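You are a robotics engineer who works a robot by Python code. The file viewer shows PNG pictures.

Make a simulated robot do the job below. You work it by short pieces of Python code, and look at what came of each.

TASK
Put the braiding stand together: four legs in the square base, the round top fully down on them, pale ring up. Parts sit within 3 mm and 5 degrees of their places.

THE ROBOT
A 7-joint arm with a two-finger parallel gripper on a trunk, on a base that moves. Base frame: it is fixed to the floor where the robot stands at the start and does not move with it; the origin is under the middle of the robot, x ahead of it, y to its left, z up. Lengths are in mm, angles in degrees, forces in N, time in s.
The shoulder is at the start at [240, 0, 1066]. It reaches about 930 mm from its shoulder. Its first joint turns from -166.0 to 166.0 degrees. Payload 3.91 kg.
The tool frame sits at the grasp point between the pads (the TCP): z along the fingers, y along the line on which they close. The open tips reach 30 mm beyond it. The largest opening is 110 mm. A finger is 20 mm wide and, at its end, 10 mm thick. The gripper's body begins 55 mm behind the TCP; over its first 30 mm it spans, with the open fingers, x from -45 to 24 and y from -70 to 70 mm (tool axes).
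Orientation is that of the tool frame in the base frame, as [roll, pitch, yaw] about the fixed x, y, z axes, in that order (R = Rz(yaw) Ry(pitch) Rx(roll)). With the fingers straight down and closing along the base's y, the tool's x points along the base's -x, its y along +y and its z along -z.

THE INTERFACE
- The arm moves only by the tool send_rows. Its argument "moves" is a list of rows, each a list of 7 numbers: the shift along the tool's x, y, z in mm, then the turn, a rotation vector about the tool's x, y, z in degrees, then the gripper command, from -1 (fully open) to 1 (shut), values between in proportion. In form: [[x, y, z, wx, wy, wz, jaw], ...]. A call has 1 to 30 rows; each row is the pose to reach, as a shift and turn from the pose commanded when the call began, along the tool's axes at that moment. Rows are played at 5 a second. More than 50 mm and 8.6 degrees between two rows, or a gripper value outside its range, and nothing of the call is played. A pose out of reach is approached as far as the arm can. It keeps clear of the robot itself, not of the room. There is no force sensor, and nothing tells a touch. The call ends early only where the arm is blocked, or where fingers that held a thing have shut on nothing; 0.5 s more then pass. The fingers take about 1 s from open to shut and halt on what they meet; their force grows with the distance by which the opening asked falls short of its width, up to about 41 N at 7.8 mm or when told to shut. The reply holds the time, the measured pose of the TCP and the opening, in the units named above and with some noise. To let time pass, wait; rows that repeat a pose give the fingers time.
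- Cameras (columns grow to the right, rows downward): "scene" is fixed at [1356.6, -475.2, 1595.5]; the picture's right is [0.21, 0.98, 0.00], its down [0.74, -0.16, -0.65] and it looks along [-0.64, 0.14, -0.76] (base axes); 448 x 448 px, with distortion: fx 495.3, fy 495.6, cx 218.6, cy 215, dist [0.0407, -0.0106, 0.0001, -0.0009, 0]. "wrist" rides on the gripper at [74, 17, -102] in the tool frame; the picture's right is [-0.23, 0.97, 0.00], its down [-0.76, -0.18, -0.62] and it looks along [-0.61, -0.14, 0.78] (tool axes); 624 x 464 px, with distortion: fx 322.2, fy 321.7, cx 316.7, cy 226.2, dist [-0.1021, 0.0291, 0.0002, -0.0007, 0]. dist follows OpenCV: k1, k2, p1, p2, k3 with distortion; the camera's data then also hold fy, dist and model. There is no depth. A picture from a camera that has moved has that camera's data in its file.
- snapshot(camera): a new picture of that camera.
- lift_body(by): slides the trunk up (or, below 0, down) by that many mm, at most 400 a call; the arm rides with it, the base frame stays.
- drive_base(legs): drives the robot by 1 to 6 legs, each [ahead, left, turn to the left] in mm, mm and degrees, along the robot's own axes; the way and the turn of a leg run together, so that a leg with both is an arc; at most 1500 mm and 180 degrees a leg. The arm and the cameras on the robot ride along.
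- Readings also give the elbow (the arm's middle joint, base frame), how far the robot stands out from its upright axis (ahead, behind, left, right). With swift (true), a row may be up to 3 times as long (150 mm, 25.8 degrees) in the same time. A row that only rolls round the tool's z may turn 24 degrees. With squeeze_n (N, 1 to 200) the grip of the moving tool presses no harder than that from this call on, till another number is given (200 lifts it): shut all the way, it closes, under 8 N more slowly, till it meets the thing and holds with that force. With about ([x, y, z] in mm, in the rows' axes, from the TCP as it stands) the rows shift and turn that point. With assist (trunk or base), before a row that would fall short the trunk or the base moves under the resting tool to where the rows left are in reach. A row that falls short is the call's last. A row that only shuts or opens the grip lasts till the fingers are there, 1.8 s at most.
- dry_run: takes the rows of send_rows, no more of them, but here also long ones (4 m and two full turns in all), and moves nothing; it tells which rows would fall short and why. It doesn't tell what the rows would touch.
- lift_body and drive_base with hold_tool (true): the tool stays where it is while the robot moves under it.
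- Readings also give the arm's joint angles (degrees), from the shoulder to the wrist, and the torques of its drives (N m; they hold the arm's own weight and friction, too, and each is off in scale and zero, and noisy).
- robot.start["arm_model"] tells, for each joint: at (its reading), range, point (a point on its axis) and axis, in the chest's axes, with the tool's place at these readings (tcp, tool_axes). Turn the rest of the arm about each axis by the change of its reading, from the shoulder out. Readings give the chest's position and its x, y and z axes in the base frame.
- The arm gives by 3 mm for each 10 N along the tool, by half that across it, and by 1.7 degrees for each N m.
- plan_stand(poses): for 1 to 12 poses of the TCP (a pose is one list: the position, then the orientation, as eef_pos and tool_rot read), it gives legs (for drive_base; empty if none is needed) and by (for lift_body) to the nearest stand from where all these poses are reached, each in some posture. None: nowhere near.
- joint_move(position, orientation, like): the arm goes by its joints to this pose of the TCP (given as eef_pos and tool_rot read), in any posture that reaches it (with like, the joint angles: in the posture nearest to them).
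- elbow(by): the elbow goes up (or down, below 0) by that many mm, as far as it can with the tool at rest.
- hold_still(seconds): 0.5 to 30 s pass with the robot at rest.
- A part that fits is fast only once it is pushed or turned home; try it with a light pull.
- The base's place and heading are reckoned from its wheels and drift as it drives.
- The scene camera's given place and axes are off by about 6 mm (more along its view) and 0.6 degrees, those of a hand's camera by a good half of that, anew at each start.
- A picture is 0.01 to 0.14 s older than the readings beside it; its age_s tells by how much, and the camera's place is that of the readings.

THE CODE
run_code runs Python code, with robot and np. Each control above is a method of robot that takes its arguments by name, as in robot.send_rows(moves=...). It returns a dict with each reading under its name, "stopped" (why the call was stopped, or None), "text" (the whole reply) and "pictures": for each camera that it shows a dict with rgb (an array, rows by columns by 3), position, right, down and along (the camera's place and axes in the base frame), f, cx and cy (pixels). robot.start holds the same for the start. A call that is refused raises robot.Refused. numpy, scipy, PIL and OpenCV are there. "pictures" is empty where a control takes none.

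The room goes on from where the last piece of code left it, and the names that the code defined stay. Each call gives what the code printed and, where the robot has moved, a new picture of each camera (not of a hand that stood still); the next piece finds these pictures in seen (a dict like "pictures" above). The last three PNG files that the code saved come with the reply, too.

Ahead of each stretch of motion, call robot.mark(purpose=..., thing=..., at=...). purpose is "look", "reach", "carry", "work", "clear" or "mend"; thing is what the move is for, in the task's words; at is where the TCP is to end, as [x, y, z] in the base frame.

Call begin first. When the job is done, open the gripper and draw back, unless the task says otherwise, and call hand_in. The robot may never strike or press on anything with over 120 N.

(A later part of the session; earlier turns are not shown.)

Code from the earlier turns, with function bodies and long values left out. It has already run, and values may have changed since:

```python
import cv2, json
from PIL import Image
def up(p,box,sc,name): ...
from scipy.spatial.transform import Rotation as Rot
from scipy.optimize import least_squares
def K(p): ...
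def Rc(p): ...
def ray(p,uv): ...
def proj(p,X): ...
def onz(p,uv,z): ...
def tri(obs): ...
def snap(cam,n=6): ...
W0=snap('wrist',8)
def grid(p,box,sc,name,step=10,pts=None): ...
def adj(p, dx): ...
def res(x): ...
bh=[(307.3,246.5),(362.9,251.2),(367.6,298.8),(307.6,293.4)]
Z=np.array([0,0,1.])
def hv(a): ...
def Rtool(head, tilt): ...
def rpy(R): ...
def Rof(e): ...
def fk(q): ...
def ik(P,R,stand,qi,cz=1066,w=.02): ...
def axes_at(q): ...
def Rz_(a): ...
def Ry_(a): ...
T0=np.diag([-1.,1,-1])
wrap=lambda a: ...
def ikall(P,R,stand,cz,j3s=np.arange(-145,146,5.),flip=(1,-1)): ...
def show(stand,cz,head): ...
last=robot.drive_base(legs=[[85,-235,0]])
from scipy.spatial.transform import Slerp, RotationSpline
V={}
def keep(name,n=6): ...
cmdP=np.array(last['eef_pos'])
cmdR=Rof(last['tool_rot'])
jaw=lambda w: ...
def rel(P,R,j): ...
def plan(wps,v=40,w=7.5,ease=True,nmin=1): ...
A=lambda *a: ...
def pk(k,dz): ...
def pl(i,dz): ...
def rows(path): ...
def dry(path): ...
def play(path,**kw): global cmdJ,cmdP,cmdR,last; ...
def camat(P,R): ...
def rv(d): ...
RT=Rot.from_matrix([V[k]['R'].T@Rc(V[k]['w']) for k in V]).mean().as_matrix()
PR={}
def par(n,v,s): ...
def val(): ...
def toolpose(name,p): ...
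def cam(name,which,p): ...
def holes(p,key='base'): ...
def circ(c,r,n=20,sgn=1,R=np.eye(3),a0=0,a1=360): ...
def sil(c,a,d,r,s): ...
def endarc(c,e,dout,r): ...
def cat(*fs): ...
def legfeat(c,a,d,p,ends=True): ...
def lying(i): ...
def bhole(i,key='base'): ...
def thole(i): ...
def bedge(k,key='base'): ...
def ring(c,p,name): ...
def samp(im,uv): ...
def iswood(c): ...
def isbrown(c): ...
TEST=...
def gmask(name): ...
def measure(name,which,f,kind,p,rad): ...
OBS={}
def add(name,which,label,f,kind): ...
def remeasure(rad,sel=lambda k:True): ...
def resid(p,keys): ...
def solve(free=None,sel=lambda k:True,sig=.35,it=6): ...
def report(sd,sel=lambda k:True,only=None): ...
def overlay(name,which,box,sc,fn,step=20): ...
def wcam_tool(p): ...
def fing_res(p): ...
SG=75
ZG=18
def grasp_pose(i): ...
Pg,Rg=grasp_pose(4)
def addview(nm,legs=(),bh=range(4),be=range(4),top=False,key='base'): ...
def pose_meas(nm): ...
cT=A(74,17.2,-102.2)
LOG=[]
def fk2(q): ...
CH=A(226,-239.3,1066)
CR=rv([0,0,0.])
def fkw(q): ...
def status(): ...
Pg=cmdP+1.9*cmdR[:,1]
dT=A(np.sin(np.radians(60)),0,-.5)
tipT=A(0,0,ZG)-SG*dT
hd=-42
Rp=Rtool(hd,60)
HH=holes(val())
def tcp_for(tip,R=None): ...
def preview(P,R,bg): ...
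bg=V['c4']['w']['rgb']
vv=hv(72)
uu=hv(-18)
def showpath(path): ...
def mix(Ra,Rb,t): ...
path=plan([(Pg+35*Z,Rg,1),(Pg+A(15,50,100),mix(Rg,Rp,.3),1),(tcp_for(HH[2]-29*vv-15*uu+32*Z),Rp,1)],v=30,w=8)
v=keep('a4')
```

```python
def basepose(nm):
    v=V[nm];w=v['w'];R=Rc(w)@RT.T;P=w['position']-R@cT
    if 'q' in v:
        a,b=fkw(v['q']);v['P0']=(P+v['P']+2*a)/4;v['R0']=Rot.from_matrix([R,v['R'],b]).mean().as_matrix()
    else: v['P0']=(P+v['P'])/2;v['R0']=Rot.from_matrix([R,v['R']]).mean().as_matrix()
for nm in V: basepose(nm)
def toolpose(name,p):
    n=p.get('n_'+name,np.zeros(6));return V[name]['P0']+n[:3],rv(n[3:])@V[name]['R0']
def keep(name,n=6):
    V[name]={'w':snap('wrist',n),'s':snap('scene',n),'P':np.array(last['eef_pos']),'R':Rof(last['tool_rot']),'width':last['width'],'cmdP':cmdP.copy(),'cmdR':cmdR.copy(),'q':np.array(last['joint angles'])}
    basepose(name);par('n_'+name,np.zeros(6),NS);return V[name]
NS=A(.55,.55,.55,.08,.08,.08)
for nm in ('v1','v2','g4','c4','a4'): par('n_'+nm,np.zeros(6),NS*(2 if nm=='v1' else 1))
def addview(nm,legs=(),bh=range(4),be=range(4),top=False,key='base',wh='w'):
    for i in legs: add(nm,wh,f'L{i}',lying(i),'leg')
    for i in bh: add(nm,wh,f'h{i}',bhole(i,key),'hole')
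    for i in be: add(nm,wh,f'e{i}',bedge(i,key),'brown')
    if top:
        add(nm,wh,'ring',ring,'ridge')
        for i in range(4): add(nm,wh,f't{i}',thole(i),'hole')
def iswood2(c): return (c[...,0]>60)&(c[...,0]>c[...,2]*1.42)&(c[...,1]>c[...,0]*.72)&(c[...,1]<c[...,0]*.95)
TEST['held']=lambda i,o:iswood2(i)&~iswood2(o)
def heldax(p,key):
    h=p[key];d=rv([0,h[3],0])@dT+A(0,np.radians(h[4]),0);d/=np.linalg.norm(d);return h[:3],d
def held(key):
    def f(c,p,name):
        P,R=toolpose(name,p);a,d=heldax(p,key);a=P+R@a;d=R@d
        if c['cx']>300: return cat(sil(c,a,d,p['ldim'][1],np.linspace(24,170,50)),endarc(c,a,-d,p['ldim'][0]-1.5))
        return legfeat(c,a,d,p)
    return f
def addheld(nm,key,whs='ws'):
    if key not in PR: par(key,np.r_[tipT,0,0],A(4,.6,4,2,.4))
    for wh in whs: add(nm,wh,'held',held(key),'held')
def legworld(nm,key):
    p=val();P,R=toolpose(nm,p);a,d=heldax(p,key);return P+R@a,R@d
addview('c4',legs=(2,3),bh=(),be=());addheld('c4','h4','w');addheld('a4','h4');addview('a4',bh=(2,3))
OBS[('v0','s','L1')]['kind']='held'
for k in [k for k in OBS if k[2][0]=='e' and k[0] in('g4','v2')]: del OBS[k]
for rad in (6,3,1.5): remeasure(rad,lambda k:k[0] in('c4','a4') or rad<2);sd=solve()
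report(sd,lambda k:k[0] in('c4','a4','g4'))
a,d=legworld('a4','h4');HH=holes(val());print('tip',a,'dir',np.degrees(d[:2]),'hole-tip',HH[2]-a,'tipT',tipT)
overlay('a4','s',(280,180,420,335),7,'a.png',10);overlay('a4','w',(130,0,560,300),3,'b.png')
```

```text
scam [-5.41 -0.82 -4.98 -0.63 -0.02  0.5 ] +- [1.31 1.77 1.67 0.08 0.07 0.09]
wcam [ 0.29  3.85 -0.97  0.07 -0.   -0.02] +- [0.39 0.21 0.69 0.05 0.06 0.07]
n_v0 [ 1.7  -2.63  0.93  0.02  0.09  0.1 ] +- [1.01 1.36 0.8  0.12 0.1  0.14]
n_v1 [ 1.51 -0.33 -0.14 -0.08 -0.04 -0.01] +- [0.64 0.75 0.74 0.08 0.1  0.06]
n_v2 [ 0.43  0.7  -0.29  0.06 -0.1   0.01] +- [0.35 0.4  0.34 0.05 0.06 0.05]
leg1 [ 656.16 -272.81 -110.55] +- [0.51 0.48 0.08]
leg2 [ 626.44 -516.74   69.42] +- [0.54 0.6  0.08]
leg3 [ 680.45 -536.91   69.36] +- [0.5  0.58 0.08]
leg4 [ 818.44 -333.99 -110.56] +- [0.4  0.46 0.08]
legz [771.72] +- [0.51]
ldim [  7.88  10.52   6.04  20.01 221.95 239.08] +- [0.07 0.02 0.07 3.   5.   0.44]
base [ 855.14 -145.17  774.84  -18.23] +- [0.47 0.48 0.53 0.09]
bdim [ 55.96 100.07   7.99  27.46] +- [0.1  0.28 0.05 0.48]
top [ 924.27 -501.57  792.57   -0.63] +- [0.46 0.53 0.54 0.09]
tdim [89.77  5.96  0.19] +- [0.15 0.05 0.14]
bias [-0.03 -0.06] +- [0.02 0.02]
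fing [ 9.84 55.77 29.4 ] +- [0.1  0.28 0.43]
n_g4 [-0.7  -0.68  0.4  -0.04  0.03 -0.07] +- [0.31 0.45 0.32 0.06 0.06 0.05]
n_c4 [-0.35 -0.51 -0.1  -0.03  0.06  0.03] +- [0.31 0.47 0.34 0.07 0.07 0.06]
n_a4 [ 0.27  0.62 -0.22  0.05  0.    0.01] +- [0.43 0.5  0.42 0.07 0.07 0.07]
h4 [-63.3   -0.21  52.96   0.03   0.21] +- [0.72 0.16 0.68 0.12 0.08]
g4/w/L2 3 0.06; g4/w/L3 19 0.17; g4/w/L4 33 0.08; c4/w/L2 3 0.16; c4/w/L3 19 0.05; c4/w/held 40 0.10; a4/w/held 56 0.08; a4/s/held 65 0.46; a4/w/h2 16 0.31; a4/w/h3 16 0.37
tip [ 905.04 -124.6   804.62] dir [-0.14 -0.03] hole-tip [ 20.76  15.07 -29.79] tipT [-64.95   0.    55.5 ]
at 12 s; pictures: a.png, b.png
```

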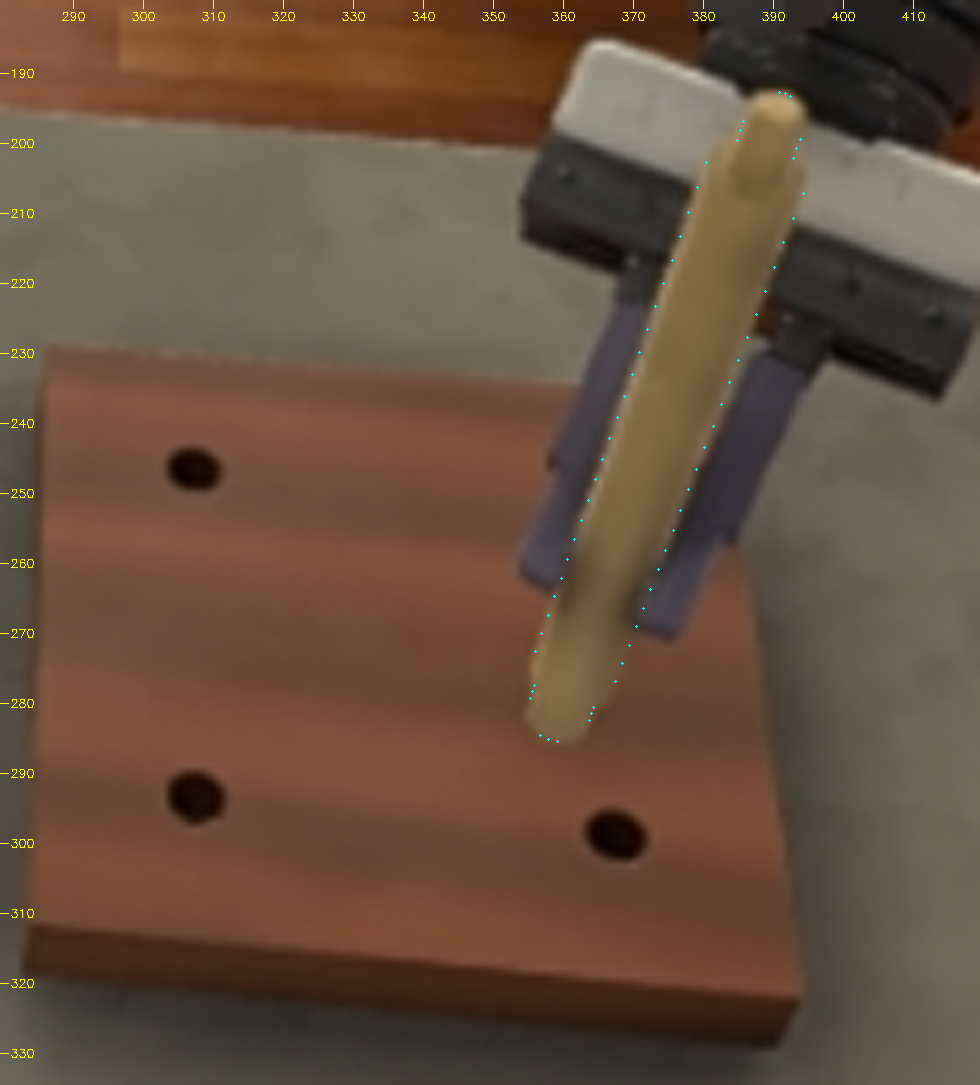

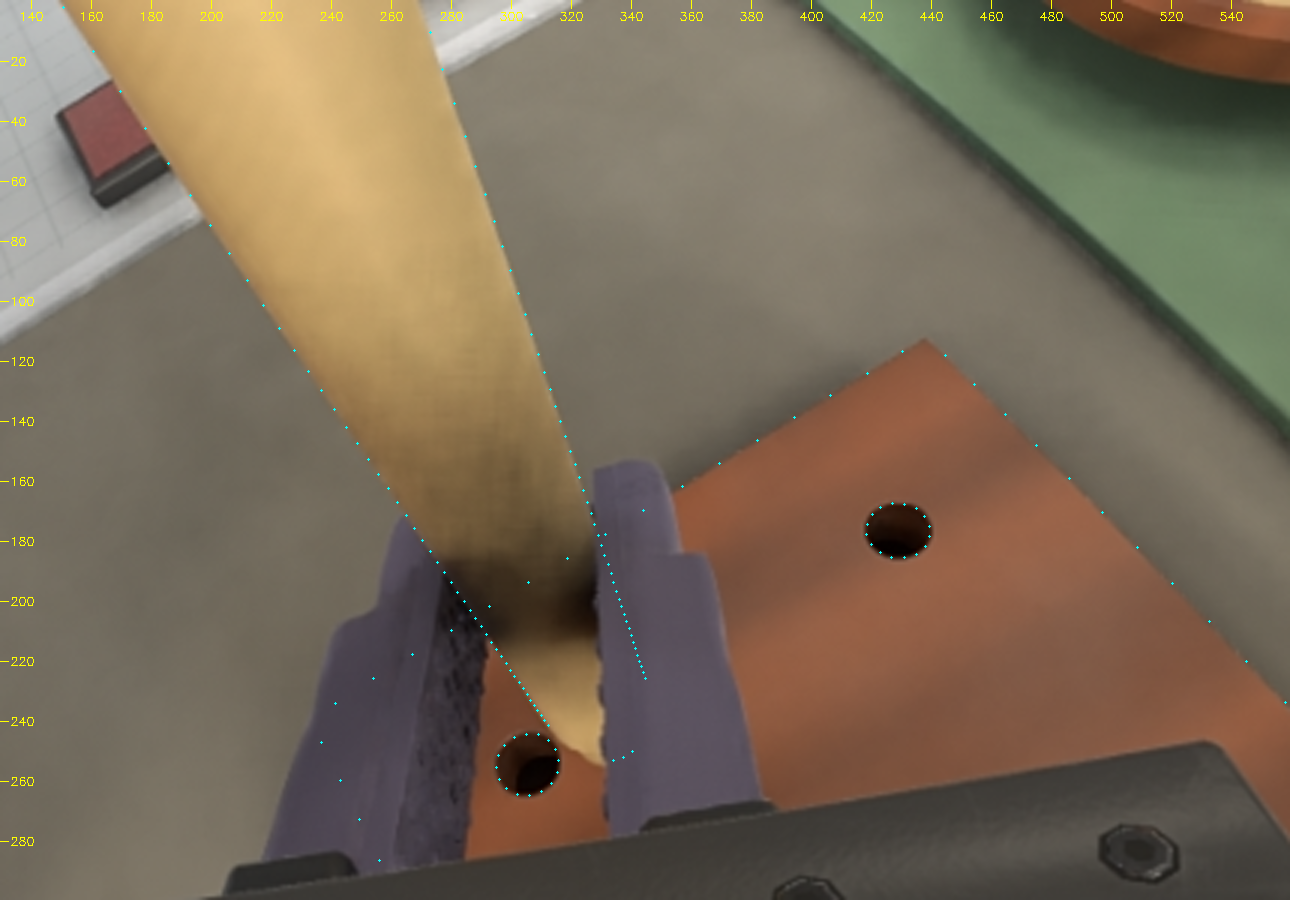

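```python
TEST['brown']=lambda i,o:(i[...,0]>i[...,1]*1.3)&(o[...,0]<o[...,1]*1.2)&~iswood2(o)
par('sint',np.zeros(3),A(.3,1,1));par('wint',np.zeros(3),A(.3,1,1))
def intr(q,k): q['f']=q['f']*(1+k[0]/100);q['fy']=q['fy']*(1+k[0]/100);q['cx']=q['cx']+k[1];q['cy']=q['cy']+k[2];return q
def cam(name,which,p):
    if which=='s': return intr(adj(V[name]['s'],p['scam']),p['sint'])
    P,R=toolpose(name,p);q=dict(V[name]['w']);q['position']=P+R@(cT+p['wcam'][:3]);q['right'],q['down'],q['along']=(R@rv(p['wcam'][3:])@RT).T;return intr(q,p['wint'])
def wcam_tool(p):
    q=dict(W0);q['position']=cT+p['wcam'][:3];q['right'],q['down'],q['along']=(rv(p['wcam'][3:])@RT).T;return intr(q,p['wint'])
for rad in (2,1.5): remeasure(rad);sd=solve()
report(sd)
a,d=legworld('a4','h4');HH=holes(val());print('tip',a,'dir',np.degrees(d[:2]),'hole-tip',HH[2]-a)
for k in [('a4','s','held'),('a4','w','h2'),('a4','w','h3'),('a4','w','e0'),('a4','w','e3')]:
    print(k,OBS[k]['m'][0],resid(val(),[k]).get(k))
```

```text
scam [-4.14 -1.19 -6.87 -0.64  0.18  0.52] +- [1.93 1.82 2.35 0.09 0.12 0.1 ]
wcam [ 0.22  3.84 -0.99  0.1  -0.11 -0.  ] +- [0.42 0.21 0.7  0.07 0.12 0.09]
n_v0 [ 2.24 -2.21  0.84 -0.01  0.1   0.03] +- [1.03 1.34 0.77 0.11 0.1  0.13]
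n_v1 [ 1.58 -0.35 -0.12 -0.07 -0.05  0.01] +- [0.65 0.75 0.69 0.08 0.1  0.06]
n_v2 [ 0.33  0.6  -0.16  0.05 -0.08  0.01] +- [0.36 0.4  0.35 0.05 0.06 0.05]
leg1 [ 656.36 -272.75 -110.54] +- [0.54 0.48 0.08]
leg2 [ 626.53 -516.72   69.41] +- [0.58 0.62 0.08]
leg3 [ 680.52 -536.82   69.36] +- [0.53 0.62 0.08]
leg4 [ 818.44 -333.91 -110.56] +- [0.41 0.47 0.08]
legz [771.82] +- [0.51]
ldim [  7.87  10.51   6.01  19.91 221.91 239.07] +- [0.07 0.03 0.07 3.   5.   0.49]
base [ 855.28 -145.08  774.51  -18.24] +- [0.47 0.48 0.53 0.08]
bdim [55.93 99.56  8.   28.21] +- [0.11 0.21 0.05 0.33]
top [ 924.34 -501.56  792.41   -0.64] +- [0.48 0.58 0.54 0.1 ]
tdim [89.77  5.96  0.21] +- [0.17 0.06 0.14]
bias [-0.02 -0.06] +- [0.02 0.02]
fing [ 9.83 55.7  29.33] +- [0.1  0.28 0.43]
n_g4 [-0.7  -0.64  0.47 -0.03  0.03 -0.06] +- [0.32 0.45 0.32 0.06 0.06 0.05]
n_c4 [-0.36 -0.49 -0.03 -0.02  0.06  0.03] +- [0.32 0.47 0.34 0.07 0.07 0.06]
n_a4 [ 0.35  0.65 -0.45  0.07  0.01  0.  ] +- [0.43 0.5  0.41 0.07 0.07 0.07]
h4 [-63.79  -0.15  53.05  -0.02   0.18] +- [0.7  0.16 0.67 0.12 0.08]
sint [-0.08 -0.45 -0.59] +- [0.24 0.76 0.89]
wint [ 0.07 -0.11  0.69] +- [0.18 0.46 0.72]
v0/s/L1 43 0.58; v0/s/e0 16 0.14; v0/s/h0 16 0.33; v0/s/t0 14 0.19; v0/s/ring 47 0.06; v0/s/L2 62 0.19; v0/s/e1 15 0.24; v0/s/h1 16 0.22; v0/s/t1 15 0.22; v0/s/L3 63 0.21; v0/s/e2 16 0.36; v0/s/h2 16 0.16; v0/s/t2 16 0.13; v0/s/L4 65 0.34; v0/s/e3 11 0.72; v0/s/h3 16 0.16; v0/s/t3 16 0.25; v0/w/L1 55 0.20; v0/w/L2 63 0.35; v0/w/L3 37 0.30; v0/w/e2 6 0.14; v0/w/L4 5 0.33; v0/w/e3 2 0.20; v1/w/L1 45 0.12; v1/w/h0 16 0.14; v1/w/L2 38 0.10; v1/w/e1 5 0.01; v1/w/h1 7 0.30; v1/w/L3 51 0.11; v1/w/e2 11 0.12; v1/w/L4 57 0.25; v1/w/e3 2 0.20; v2/w/L1 19 0.16; v2/w/t0 16 0.20; v2/w/ring 35 0.08; v2/w/L2 33 0.14; v2/w/t1 16 0.08; v2/w/L3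 45 0.13; v2/w/h2 5 0.09; v2/w/t2 1 0.36; v2/w/L4 56 0.10; v2/w/h3 16 0.28; v2/w/t3 14 0.09; g4/w/L2 3 0.05; g4/w/L3 18 0.16; g4/w/L4 32 0.09; c4/w/L2 3 0.19; c4/w/L3 20 0.08; c4/w/held 40 0.10; a4/w/held 56 0.05; a4/s/held 65 0.47; a4/w/h2 16 0.28; a4/w/h3 16 0.38; a4/w/e0 7 0.23; a4/w/e3 12 0.19
tip [ 904.95 -124.46  803.92] dir [-0.08 -0.08] hole-tip [ 20.97  15.01 -29.41]
('a4', 's', 'held') [ 0  1  2  3  4  5  6  7  8  9 10 11 12 13 14 15 16 17 18 19 20 21 22 23 24 25 26 27 28 29 30 31 32 33 34 35 36 37 38 39 40 41 42 43 44 45 46 47 48 49 50 51 52
 53 54 55 56 57 58 60 61 62 63 64 65] [-0.22 -0.19  0.14 -0.05  0.64  0.71  0.29 -0.24 -0.32 -0.31 -0.36 -0.37 -0.63 -0.85 -1.11 -1.17 -1.31 -0.53 -0.31 -0.36 -0.33 -0.42  0.62  0.15 -0.28 -0.48
  1.21 -0.72  0.26  0.81 -0.15 -0.33 -0.29 -0.22 -0.19 -0.24 -0.37 -0.37 -0.31 -0.24 -0.33 -0.39 -0.41 -0.35 -0.24 -0.37 -0.46  0.34 -0.17 -0.22 -0.31 -0.17
 -0.35 -0.71 -0.07  0.04  0.    0.84  0.84  0.04  0.04  0.07 -0.02  0.03  0.05]
('a4', 'w', 'h2') [ 0  1  2  3  4  5  6  7  8  9 10 11 12 13 14 15] [-0.06  0.24  0.13  0.11  0.28  0.06  0.01  0.13  0.2   0.27  0.26  0.68  0.84  0.38  0.18  0.04]
('a4', 'w', 'h3') [ 0  1  2  3  4  5  6  7  8  9 10 11 12 13 14 15] [ 0.39  0.4   0.41  0.31  0.19  0.19  0.14  0.1   0.15  0.41  0.42  0.34  0.39 -0.11 -0.06  0.03]
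('a4', 'w', 'e0') [0 1 2 3 4 5 6] [-0.53 -0.48  0.17  0.16 -0.04 -0.08 -0.02]
('a4', 'w', 'e3') [ 1  5  6  7  8  9 10 11 12 13 14 15] [-0.22  0.02 -0.    0.24  0.19  0.07  0.07  0.    0.   -0.18 -0.17 -0.2 ]
at 12 s; pictures: none, as the robot has not moved
```

```python
dl=HH[2]+5*Z-a
play([(cmdP+dl*A(.55,.55,.4),Rp,1),(cmdP+dl*A(.95,.95,.8),Rp,1),(cmdP+dl,Rp,1)])
def check(nm,key,hi,bh=(),bkey='base',free=None,sbh=()):
    global HH
    keep(nm);addheld(nm,key);addview(nm,bh=bh,key=bkey)
    if sbh: addview(nm,bh=sbh,be=(),key=bkey,wh='s')
    for rad in (6,3): remeasure(rad,lambda k:k[0]==nm);sd=solve(['n_'+nm,key],lambda k:k[0]==nm)
    remeasure(1.5,lambda k:k[0]==nm);sd=solve(free)
    report(sd,lambda k:k[0]==nm,lambda k:k in('n_'+nm,key,bkey,'wcam','legz','ldim'))
    a,d=legworld(nm,key);HH=holes(val(),bkey);print('tip',a,'dir',np.degrees(d[:2]),'hole-tip',HH[hi]-a)
    return a,d
a,d=check('b4','h4',2,bh=(3,))
overlay('b4','s',(320,190,430,330),7,'a.png',10);overlay('b4','w',(130,0,560,300),3,'b.png')
```

```text
t 12.7 stopped None cmd [ 914.2  -102.67  862.38] read-cmd [0.9  1.87 0.42] [-0.14 -0.01 -0.07] fk-cmd [ 1.5   2.16 -0.19] [-0.07  0.   -0.11] w 19.4
  q [-78.0, 66.6, 83.5, 95.7, 79.4, 46.4, 39.0] tq [-0.89, 14.79, -10.59, 1.69, -0.4, -0.96, -0.15] elbow [427.3, 79.1, 926.7] chest [225.4, -241.4, 1066.3] [-581.0, 101.0]
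wcam [ 0.23  3.86 -1.01  0.12 -0.12  0.  ] +- [0.41 0.2  0.67 0.07 0.11 0.08]
legz [771.86] +- [0.48]
ldim [  7.9   10.52   6.    19.84 221.77 239.04] +- [0.07 0.02 0.07 3.   5.   0.46]
base [ 855.24 -145.27  774.6   -18.26] +- [0.43 0.38 0.5  0.08]
h4 [-63.62  -0.15  52.97  -0.06   0.16] +- [0.63 0.15 0.62 0.1  0.07]
n_b4 [ 0.17  0.28 -0.2   0.    0.01  0.01] +- [0.35 0.38 0.37 0.06 0.06 0.07]
b4/w/held 56 0.08; b4/s/held 63 0.37; b4/w/h3 16 0.46; b4/w/e0 9 0.24; b4/w/e3 10 0.04
tip [ 926.15 -109.78  780.63] dir [-0.05 -0.03] hole-tip [-0.32  0.07 -6.03]
at 13 s; pictures: scene, wrist, a.png, b.png
```

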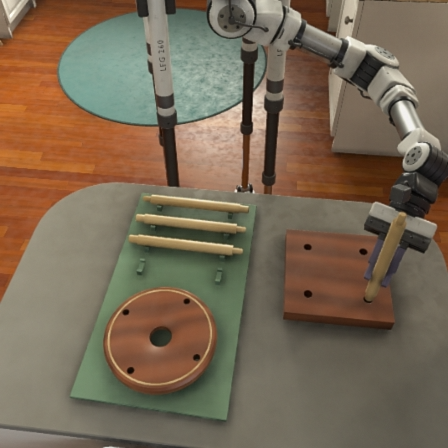

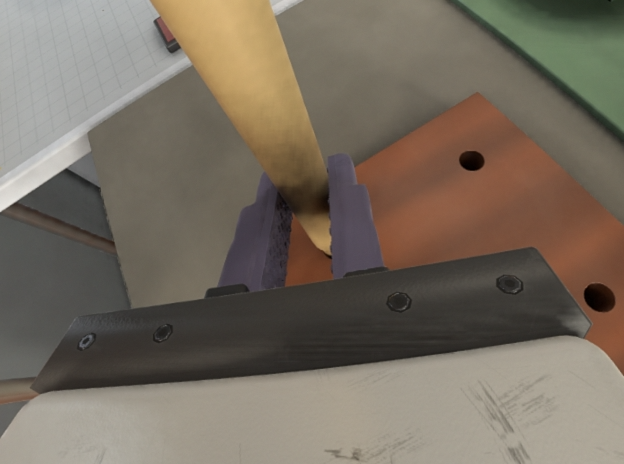

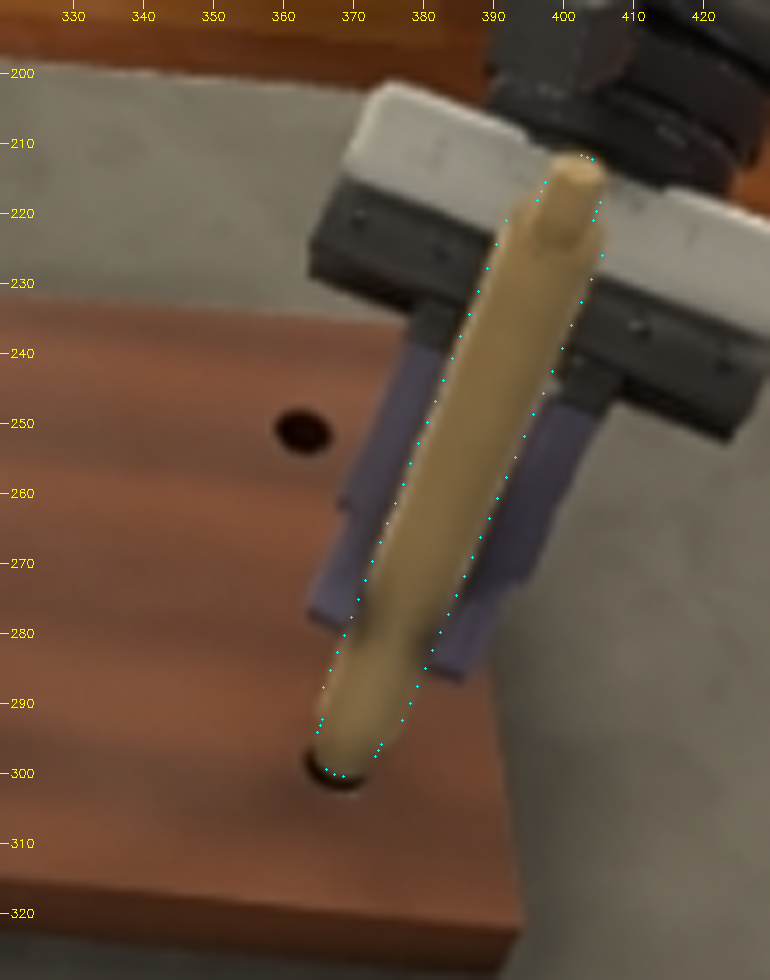

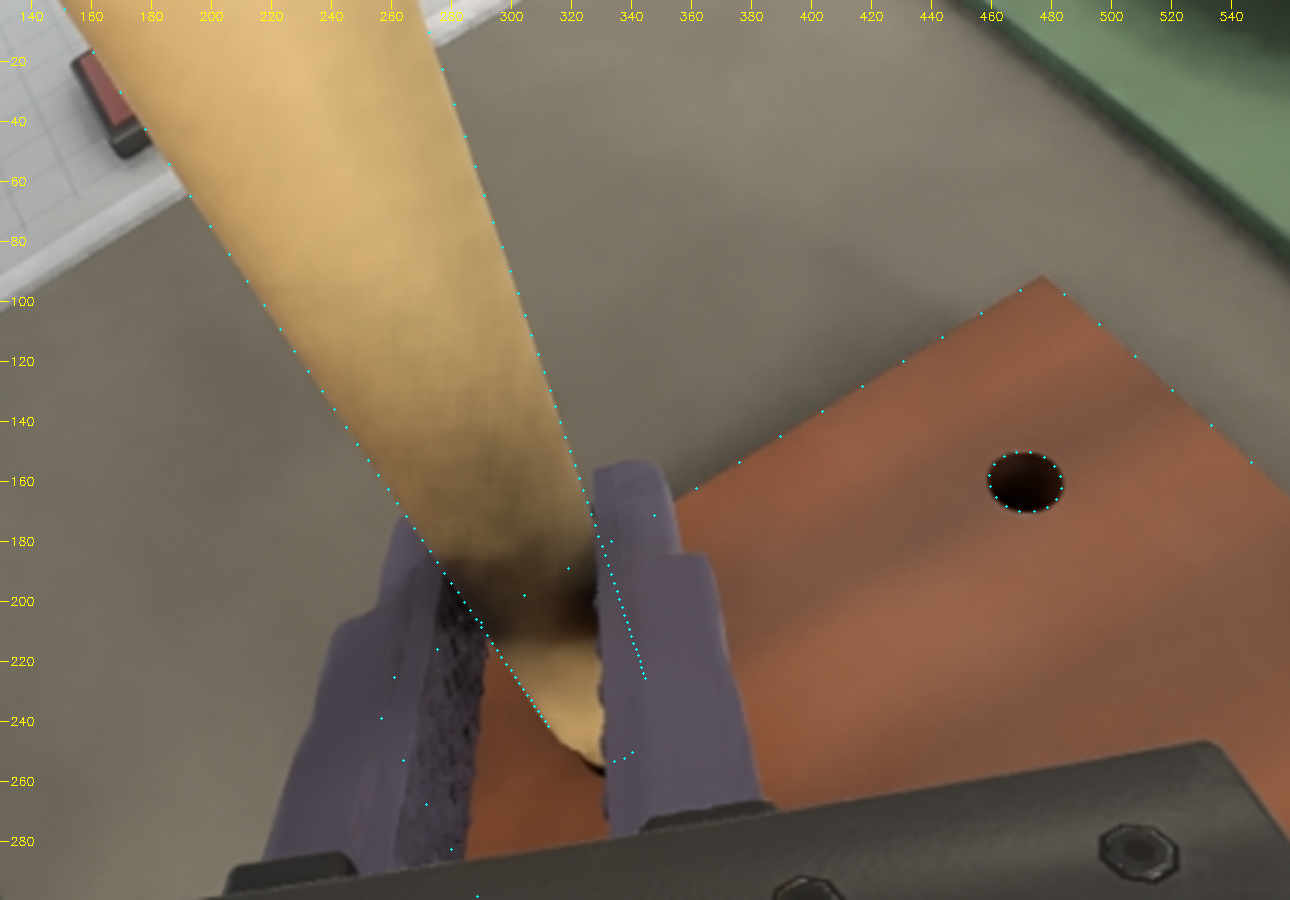

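```python
P1=cmdP+(HH[2]-a)   # commanded TCP with the tip at the hole's mouth
play([(P1+2*Z,Rp,1),(P1-2*Z,Rp,1),(P1-6*Z,Rp,1),(P1-10*Z,Rp,1)])
def jac(q):
    a,b=fk2(q);J=[]
    for e in np.eye(7):
        a2,b2=fk2(q+.01*e);J.append(np.r_[(a2-a)/1000,Rot.from_matrix(b2@b.T).as_rotvec()]/np.radians(.01))
    return np.array(J).T
def force(ref,cur=-1):
    J=jac(LOG[cur]['q']);return np.linalg.lstsq(J[:3].T/A(.4,.4,.3,.3,.08,.08,.05)[:,None],(LOG[cur]['tq']-LOG[ref]['tq'])/A(.4,.4,.3,.3,.08,.08,.05),rcond=None)[0]
ref=len(LOG)-2;print('force',force(ref))
def quick(nm,key,hi,bh=(),bkey='base',sbh=()):
    keep(nm,4);k2='g_'+nm;par(k2,PR[key][0],A(4,.6,4,2,.5));addheld(nm,k2);b2='b_'+nm;par(b2,PR[bkey][0],A(2,2,.01,1));addview(nm,bh=bh,key=b2);addview(nm,bh=sbh,be=(0,),key=b2,wh='s')
    for rad in (6,3,1.5): remeasure(rad,lambda k:k[0]==nm);sd=solve(['n_'+nm,k2,b2],lambda k:k[0]==nm)
    report(sd,lambda k:k[0]==nm)
    a,d=legworld(nm,k2);print('tip-hole',a-holes(val(),b2)[hi],'dir',np.degrees(d[:2]),'slip',(PR[k2][0][:3]-PR[key][0][:3])@dT,'base moved',PR[b2][0]-PR[bkey][0])
    for k in [k for k in OBS if k[0]==nm]: del OBS[k]
    for k in ('n_'+nm,k2,b2): V[nm][k[0]+'fit']=PR.pop(k)[0]
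    return a,d
_=quick('i4','h4',2,bh=(3,),sbh=(0,1,3))
```

```text
t 14.0 stopped None cmd [ 913.88 -102.59  846.35] read-cmd [0.22 2.69 0.55] [ 0.07  0.07 -0.  ] fk-cmd [ 1.31  2.04 -0.11] [ 0.04  0.01 -0.08] w 19.4
  q [-78.2, 65.3, 84.5, 95.1, 79.9, 45.8, 40.4] tq [0.1, 14.24, -10.26, 2.53, -0.55, -0.73, -0.2] elbow [425.3, 73.3, 917.7] chest [225.4, -241.4, 1066.3] [-581.0, 101.0]
force [-0.71 -1.6  -0.2 ]
n_i4 [-0.06 -0.68 -0.37  0.07 -0.02 -0.01] +- [0.2  0.19 0.31 0.06 0.06 0.07]
g_i4 [-62.22   0.13  51.53  -0.32   0.02] +- [0.62 0.14 0.49 0.15 0.06]
b_i4 [ 855.11 -145.25  774.6   -18.26] +- [0.12 0.14 0.01 0.08]
i4/w/held 55 0.07; i4/s/held 65 0.39; i4/w/h3 16 0.42; i4/w/e0 9 0.07; i4/w/e3 9 0.10; i4/s/h0 16 0.32; i4/s/h1 16 0.23; i4/s/h3 16 0.21; i4/s/e0 16 0.17
tip-hole [-0.84 -0.46 -8.06] dir [ 0.21 -0.33] slip 1.9355890386651198 base moved [-0.13  0.03  0.   -0.  ]
at 14 s; pictures: scene, wrist
```

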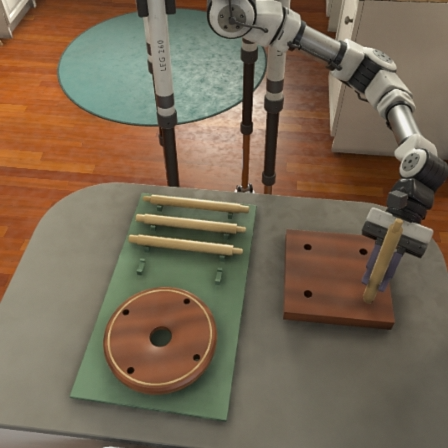

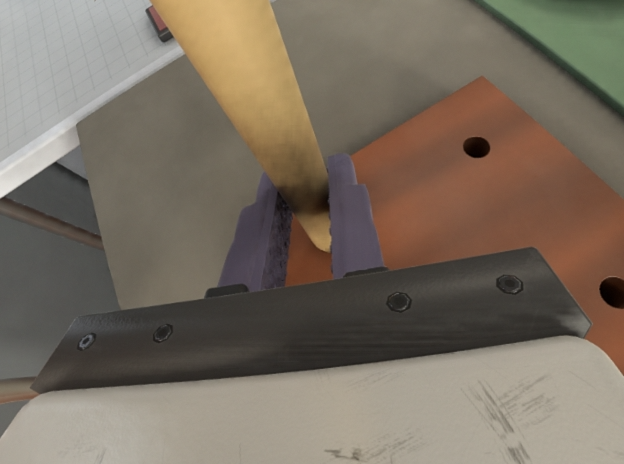

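```python
def heldin(key):
    def f(c,p,name):
        P,R=toolpose(name,p);a,d=heldax(p,key);a=P+R@a;d=R@d;r1,r,r2,s1,s2,L=p['ldim']
        if c['cx']>300: return sil(c,a,d,r,np.linspace(24,170,50))
        return cat(sil(c,a,d,r,np.linspace(s1+8,s2-6,24)),sil(c,a,d,r2,L-A(8,11,14)),endarc(c,a+L*d,d,r2-2.5))
    return f
def quick(nm,key,hi,bh=(),bkey='base',sbh=(),se=(2,)):
    keep(nm,4);k2='g_'+nm;par(k2,PR[key][0],A(4,.6,4,2,.5))
    for wh in 'ws': add(nm,wh,'held',heldin(k2),'held')
    b2='b_'+nm;par(b2,PR[bkey][0],A(2,2,.01,1));addview(nm,bh=bh,key=b2);addview(nm,bh=sbh,be=se,key=b2,wh='s')
    for rad in (6,3,1.5): remeasure(rad,lambda k:k[0]==nm);sd=solve(['n_'+nm,k2,b2],lambda k:k[0]==nm)
    report(sd,lambda k:k[0]==nm)
    a,d=legworld(nm,k2);print('tip-hole',a-holes(val(),b2)[hi],'dir',np.degrees(d[:2]),'slip',(PR[k2][0][:3]-PR[key][0][:3])@dT,'base moved',PR[b2][0]-PR[bkey][0])
    for k in [k for k in OBS if k[0]==nm]: del OBS[k]
    for k in ('n_'+nm,k2,b2): V[nm][k[0]+'fit']=PR.pop(k)[0]
    return a,d
robot.mark(purpose="work",thing="first leg",at=(P1-20*Z).tolist())
play([(P1-z*Z,Rp,1) for z in (14,18,21,24)]);print('force',force(ref))
_=quick('j4','h4',2,bh=(3,),sbh=(0,1,3))
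grid(V['j4']['s'],(330,200,430,330),8,'a.png')
```

```text
t 15.1 stopped None cmd [ 913.88 -102.59  832.35] read-cmd [0.32 1.19 3.85] [-0.08 -0.46  0.13] fk-cmd [1.2  1.33 3.22] [-0.11 -0.45 -0.05] w 19.4
  q [-78.4, 64.1, 85.1, 94.7, 80.1, 45.1, 41.8] tq [0.67, 10.97, -4.73, 0.27, -0.09, 0.9, -0.14] elbow [424.4, 71.5, 913.5] chest [225.0, -241.4, 1067.1] [-581.0, 101.0]
force [ -2.19  -2.9  -10.3 ]
n_j4 [-0.13 -0.06 -0.28  0.06 -0.01 -0.02] +- [0.2  0.19 0.3  0.06 0.06 0.07]
g_j4 [-62.46  -0.13  52.35  -0.07   0.12] +- [0.61 0.17 0.56 0.17 0.07]
b_j4 [ 855.18 -145.3   774.6   -18.25] +- [0.15 0.15 0.01 0.08]
j4/w/held 55 0.08; j4/s/held 55 0.43; j4/w/h3 16 0.33; j4/w/e0 9 0.23; j4/w/e3 9 0.08; j4/s/h0 16 0.32; j4/s/h1 16 0.26; j4/s/h3 16 0.22; j4/s/e2 14 0.56
tip-hole [  0.24  -0.98 -18.93] dir [-0.49 -0.08] slip 1.3085754668007963 base moved [-0.06 -0.03  0.    0.01]
at 15 s; pictures: scene, wrist, a.png
```

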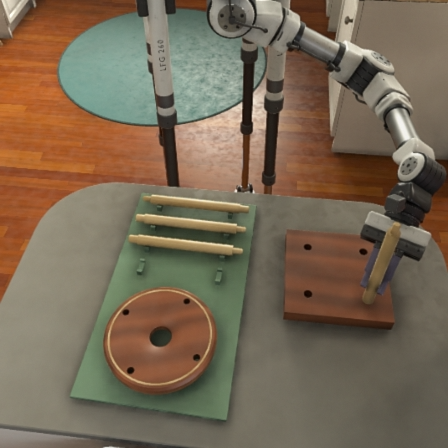

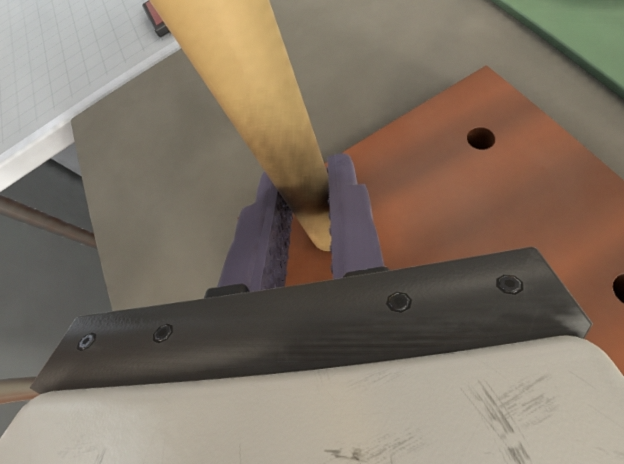

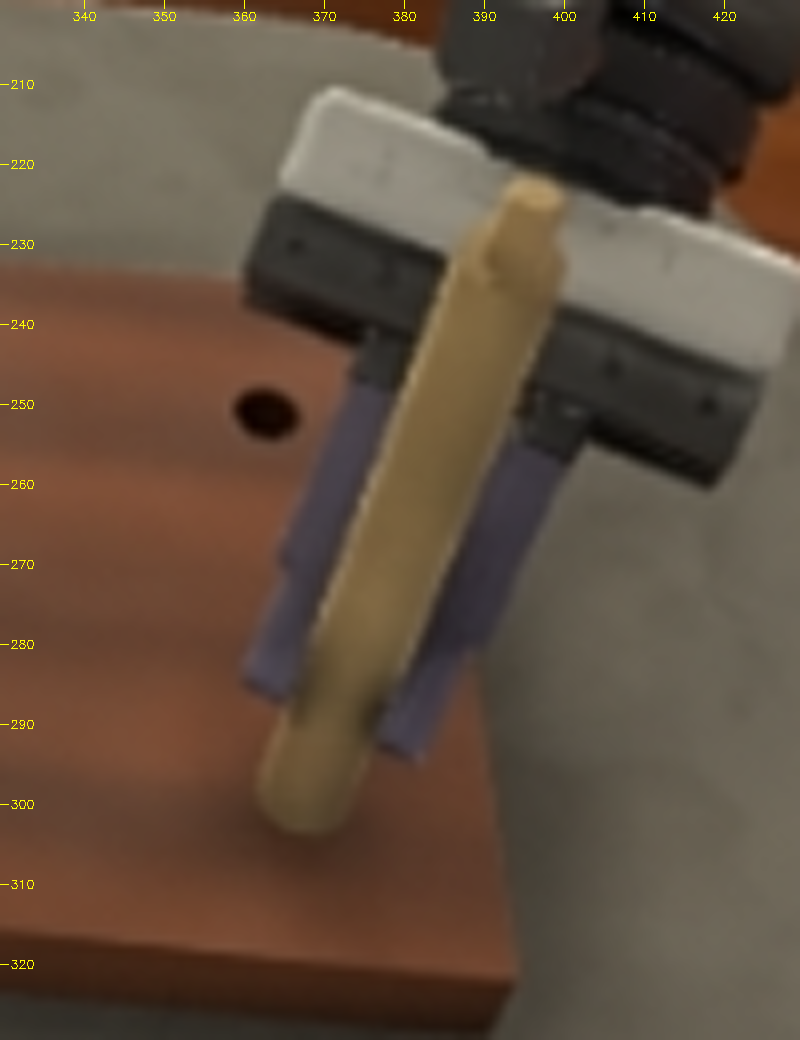

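```python
p=val();p['n_j4']=V['j4']['nfit']
X=circ(HH[2],10.5,24)[0]
c=cam('j4','s',p);grid(c,(352,285,384,312),24,'a.png',5,proj(c,X))
c=cam('j4','w',p);grid(c,(295,215,350,265),14,'b.png',5,proj(c,X))
# tenon lengths from the first scene picture: width profile along the legs
c=cam('v0','s',p)
for i in (2,3,4):
    l=p[f'leg{i}'];a0=np.r_[l[:2],p['legz']];s=np.r_[np.arange(14,28,1.),np.arange(212,226,1.)]
    X=sil(c,a0,hv(l[2]),9.5,s)[0];g=samp(c['rgbf'],proj(c,X))[:,0].reshape(2,-1).mean(0)
    print(i,g[:14].round(0),g[14:].round(0))
```

```text
2 [123. 125. 128. 135. 145. 152. 156. 160. 161. 162. 162. 162. 161. 160.] [136. 138. 139. 139. 140. 139. 135. 113.  90.  84.  79.  79.  80.  81.]
3 [110. 109. 111. 121. 131. 141. 150. 149. 147. 147. 147. 148. 148. 149.] [142. 139. 137. 135. 133. 130. 115.  98.  86.  73.  71.  71.  71.  73.]
4 [ 84.  84.  84.  84.  87.  92. 100. 112. 122. 128. 133. 134. 135. 135.] [154. 152. 149. 146. 144. 142. 141. 138. 131. 119. 109. 106. 105. 106.]
at 15 s; pictures: a.png, b.png
```

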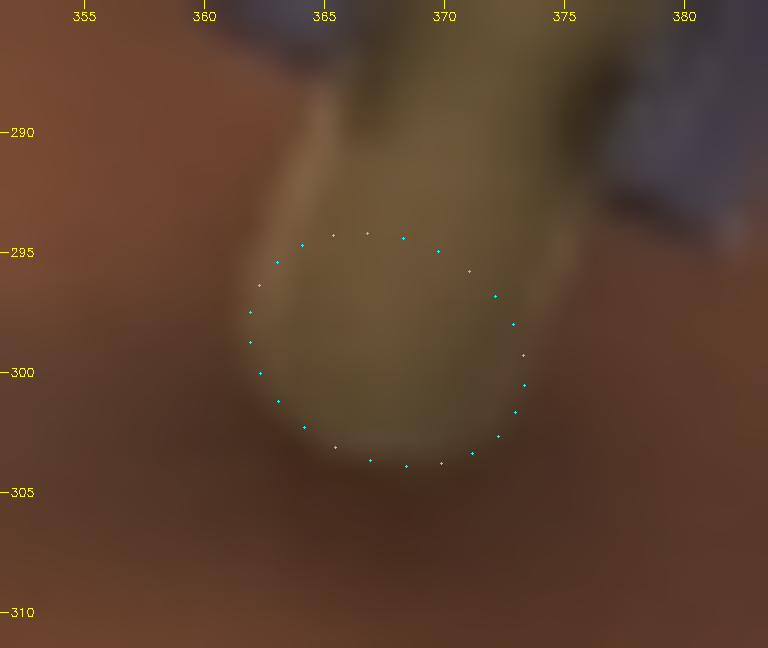

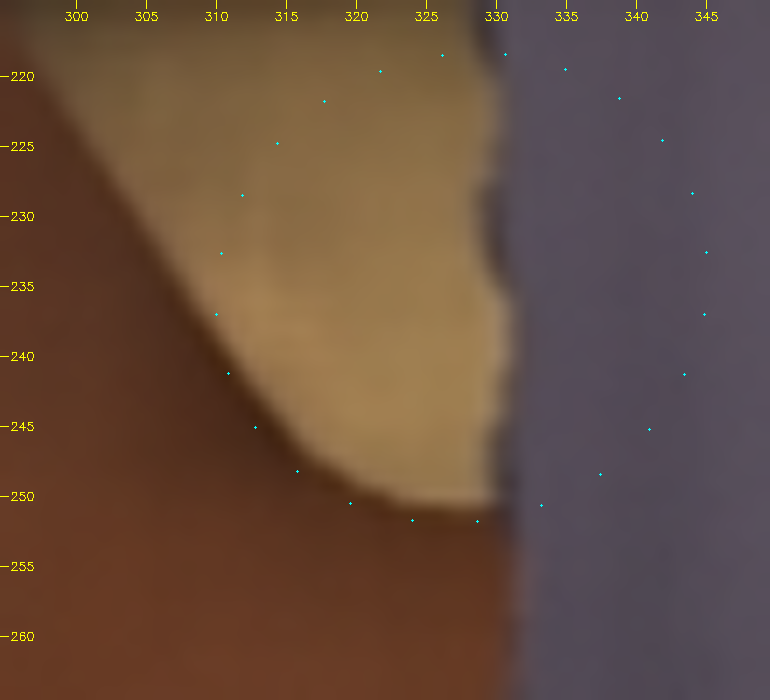

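```python
play([(P1-z*Z,Rp,1) for z in (27,29.5)]);print('force',force(ref))
_=quick('k4','h4',2,bh=(3,),sbh=(0,1,3))
```

```text
t 15.8 stopped None cmd [ 913.88 -102.59  826.85] read-cmd [0.02 1.59 9.25] [-0.32 -0.65  0.15] fk-cmd [1.97 2.52 7.63] [-0.38 -0.61  0.1 ] w 19.4
  q [-78.4, 63.8, 85.0, 94.4, 79.9, 45.0, 42.2] tq [0.58, 8.47, 0.67, -2.91, 1.01, 2.12, -0.03] elbow [420.5, 70.8, 909.9] chest [223.1, -241.4, 1066.3] [-581.0, 101.0]
force [ -0.34  -2.26 -21.84]
n_k4 [-0.19 -0.47  0.32 -0.   -0.   -0.01] +- [0.2  0.19 0.3  0.06 0.06 0.07]
g_k4 [-62.38  -0.14  52.45  -0.01   0.11] +- [0.61 0.16 0.55 0.16 0.07]
b_k4 [ 855.19 -145.24  774.6   -18.23] +- [0.14 0.15 0.01 0.08]
k4/w/held 56 0.07; k4/s/held 56 0.35; k4/w/h3 16 0.32; k4/w/e0 9 0.24; k4/w/e3 9 0.08; k4/s/h0 16 0.31; k4/s/h1 16 0.23; k4/s/h3 16 0.25; k4/s/e2 14 0.46
tip-hole [  0.48  -1.16 -18.89] dir [-0.74  0.28] slip 1.3386872937098195 base moved [-0.04  0.03 -0.    0.03]
at 16 s; pictures: scene, wrist
```

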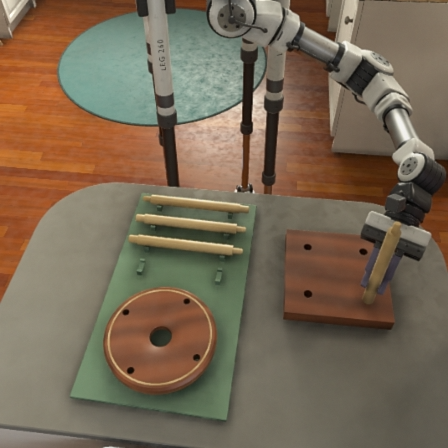

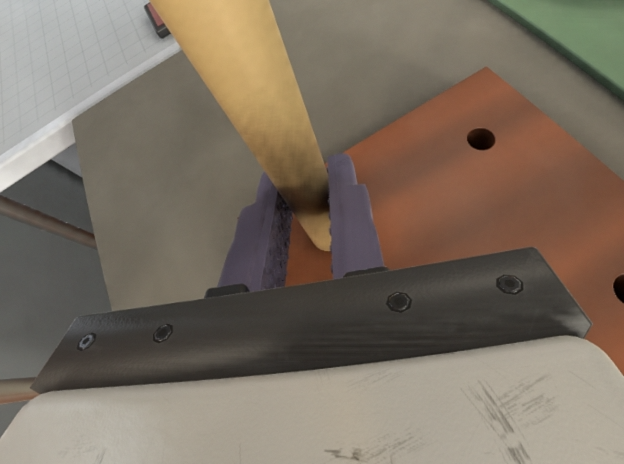

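```python
play([(P1-z*Z,Rp,1) for z in (24,20,17.5)]);print('force',force(ref))
_=quick('p4','h4',2,bh=(3,),sbh=(0,1,3))
def side(names,wh,box,sc,fn):
    x0,y0,x1,y1=box
    Image.fromarray(np.hstack([cv2.resize(V[n][wh]['rgb'][y0:y1,x0:x1],None,fx=sc,fy=sc,interpolation=cv2.INTER_CUBIC) for n in names])).save(fn)
side(['j4','k4','p4'],'s',(350,280,400,335),9,'a.png')
def blob(c,uv,r):
    u,v=np.round(uv).astype(int);g=c['rgbf'][v-r:v+r+1,u-r:u+r+1,0];w=np.clip((np.percentile(g,80)*.8-g)/(np.percentile(g,80)*.4),0,1);yy,xx=np.mgrid[-r:r+1,-r:r+1]
    return A(u+(w*xx).sum()/w.sum(),v+(w*yy).sum()/w.sum())
for n in ('i4','j4','k4','p4'): print(n,blob(V[n]['w'],(480,141),22),[blob(V[n]['s'],q,7) for q in (bh[0],bh[3])])
```

```text
t 16.8 stopped None cmd [ 913.88 -102.59  838.85] read-cmd [ 1.22  2.39 -1.15] [ 0.07 -0.07  0.07] fk-cmd [1.32 1.74 0.1 ] [ 0.09  0.02 -0.16] w 19.4
  q [-78.2, 64.7, 84.9, 94.7, 80.0, 45.6, 41.2] tq [0.68, 13.81, -10.6, 2.1, -0.77, -0.73, -0.1] elbow [426.1, 74.3, 915.6] chest [225.6, -240.6, 1066.8] [-581.0, 101.0]
force [-0.68 -2.12  0.21]
n_p4 [ 0.22 -0.24 -0.42  0.04 -0.    0.  ] +- [0.2  0.19 0.3  0.06 0.06 0.07]
g_p4 [-62.71  -0.    52.46  -0.09   0.03] +- [0.62 0.16 0.56 0.16 0.07]
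b_p4 [ 855.18 -145.3   774.6   -18.27] +- [0.14 0.15 0.01 0.08]
p4/w/held 56 0.07; p4/s/held 56 0.41; p4/w/h3 16 0.36; p4/w/e0 9 0.21; p4/w/e3 9 0.04; p4/s/h0 16 0.31; p4/s/h1 16 0.24; p4/s/h3 16 0.20; p4/s/e2 14 0.45
tip-hole [ -0.15  -0.61 -17.16] dir [ 0.04 -0.19] slip 1.0471900269593322 base moved [-0.05 -0.02 -0.   -0.02]
i4 [476.18 146.91] [array([307.18, 246.69]), array([307.5 , 293.52])]
j4 [480.61 138.21] [array([307.2 , 246.69]), array([307.49, 293.52])]
k4 [480.67 138.76] [array([307.2, 246.7]), array([307.5 , 293.52])]
p4 [479.77 139.49] [array([307.19, 246.7 ]), array([307.5 , 293.52])]
at 17 s; pictures: scene, wrist, a.png
```

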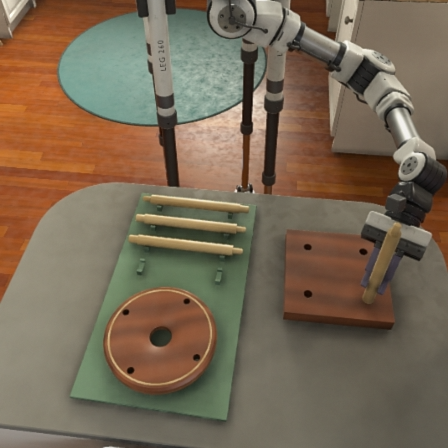

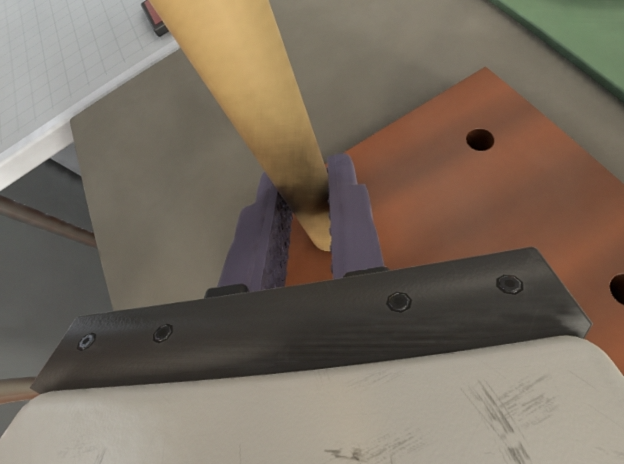

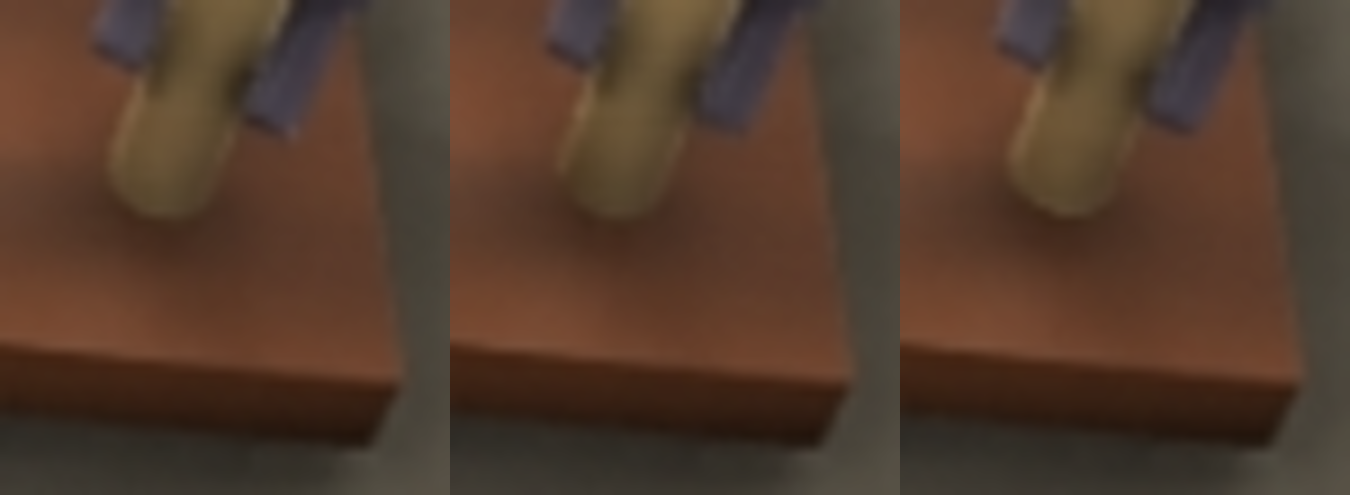

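```python
def foot_fit(nm,hi,wh='s',p=None,verbose=False):
    p=dict(val()) if p is None else p
    if 'nfit' in V[nm]: p['n_'+nm]=V[nm]['nfit']
    c=cam(nm,wh,p);im=c['rgbf'];h=HH[hi];w=c['position']-h;az=np.degrees(np.arctan2(w[1],w[0]));x=np.zeros(3)
    x[0]=10 if nm[0]=='i' else 0
    def model(x):
        o=h+x[0]*Z+x[1]*hv(az+90);return cat(circ(o,10.5,19,a0=az-85,a1=az+85),sil(c,o,Z,10.5,A(2,5,8,11,14)))
    for it in range(4):
        X,Tn,O=model(x);uv=proj(c,X);t=proj(c,X+.1*Tn)-uv;t/=np.linalg.norm(t,axis=1)[:,None];n=np.c_[t[:,1],-t[:,0]];n*=np.sign(((proj(c,X+.1*O)-uv)*n).sum(1))[:,None]
        s=np.arange(-2.5,2.51,.25);off=[]
        for i in range(len(X)):
            pr=samp(im,uv[i]+np.outer(s,n[i]));g=pr[:,1]-.72*pr[:,0];y=(g-g[-2:].mean())/(g[:2].mean()-g[-2:].mean());off.append(s[0]+.25*(np.clip(y,0,1).sum()-.5))
        M=uv+np.array(off)[:,None]*n
        o=least_squares(lambda x:((proj(c,model(x)[0])-M)*n).sum(1)+x[2],x,loss='soft_l1',f_scale=.2);x=o.x
    return x,np.std(o.fun)
for nm in ('i4','j4','k4','p4'): print(nm,'gap, side, bias',*foot_fit(nm,2),'tcp z',V[nm]['P0'][2]+V[nm]['nfit'][2])
```

```text
i4 gap, side, bias [ 4.57 -0.83  0.05] 0.33761937061064967 tcp z 846.1970251999013
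j4 gap, side, bias [ 0.68 -0.89  0.11] 0.12923652608847866 tcp z 835.8421805026767
k4 gap, side, bias [ 1.02 -0.78  0.09] 0.16188028591541814 tcp z 835.7610517832804
p4 gap, side, bias [ 1.54 -0.92  0.13] 0.10681950778302135 tcp z 837.9906275882938
at 17 s; pictures: none, as the robot has not moved
```

```python
robot.mark(purpose="work",thing="first leg",at=(P1-20*Z).tolist())
P1=P1+A(.15,.3,0)
play([(P1-z*Z,Rp,1) for z in (10,0,-3,0,7,14,20,26,31,35)]);print('force',force(ref))
_=quick('m4','h4',2,bh=(3,),sbh=(0,1,3))
for nm in ('m4',): print(nm,'gap, side, bias',*foot_fit(nm,2),'tcp z',V[nm]['P0'][2]+V[nm]['nfit'][2],blob(V[nm]['w'],(480,141),22))
```

```text
t 19.0 stopped None cmd [ 914.03 -102.29  821.35] read-cmd [ 0.07  2.59 15.55] [-0.48 -1.05  0.21] fk-cmd [ 1.72  1.86 12.56] [-0.59 -0.94  0.06] w 19.4
  q [-78.5, 63.5, 85.0, 94.4, 79.7, 44.8, 42.7] tq [-0.86, 6.76, 4.59, -4.5, 1.71, 3.63, -0.06] elbow [422.9, 67.6, 909.5] chest [223.7, -241.0, 1067.7] [-581.0, 101.0]
force [ -4.51  -0.89 -29.24]
n_m4 [-0.44 -0.48 -0.05  0.02 -0.01 -0.01] +- [0.2  0.2  0.3  0.06 0.06 0.07]
g_m4 [-62.61   0.09  52.27  -0.17  -0.05] +- [0.6  0.16 0.55 0.16 0.07]
b_m4 [ 855.2  -145.3   774.6   -18.27] +- [0.14 0.15 0.01 0.08]
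m4/w/held 56 0.09; m4/s/held 55 0.39; m4/w/h3 16 0.36; m4/w/e0 9 0.27; m4/w/e3 9 0.05; m4/s/h0 16 0.30; m4/s/h1 16 0.24; m4/s/h3 16 0.24; m4/s/e2 14 0.45
tip-hole [  0.52  -1.16 -19.13] dir [-0.88  0.42] slip 1.2250702974536416 base moved [-0.03 -0.03 -0.   -0.01]
m4 gap, side, bias [ 0.47 -0.73  0.13] 0.204112662188104 tcp z 835.5381333775637 [481.23 138.95]
at 19 s; pictures: scene, wrist
```

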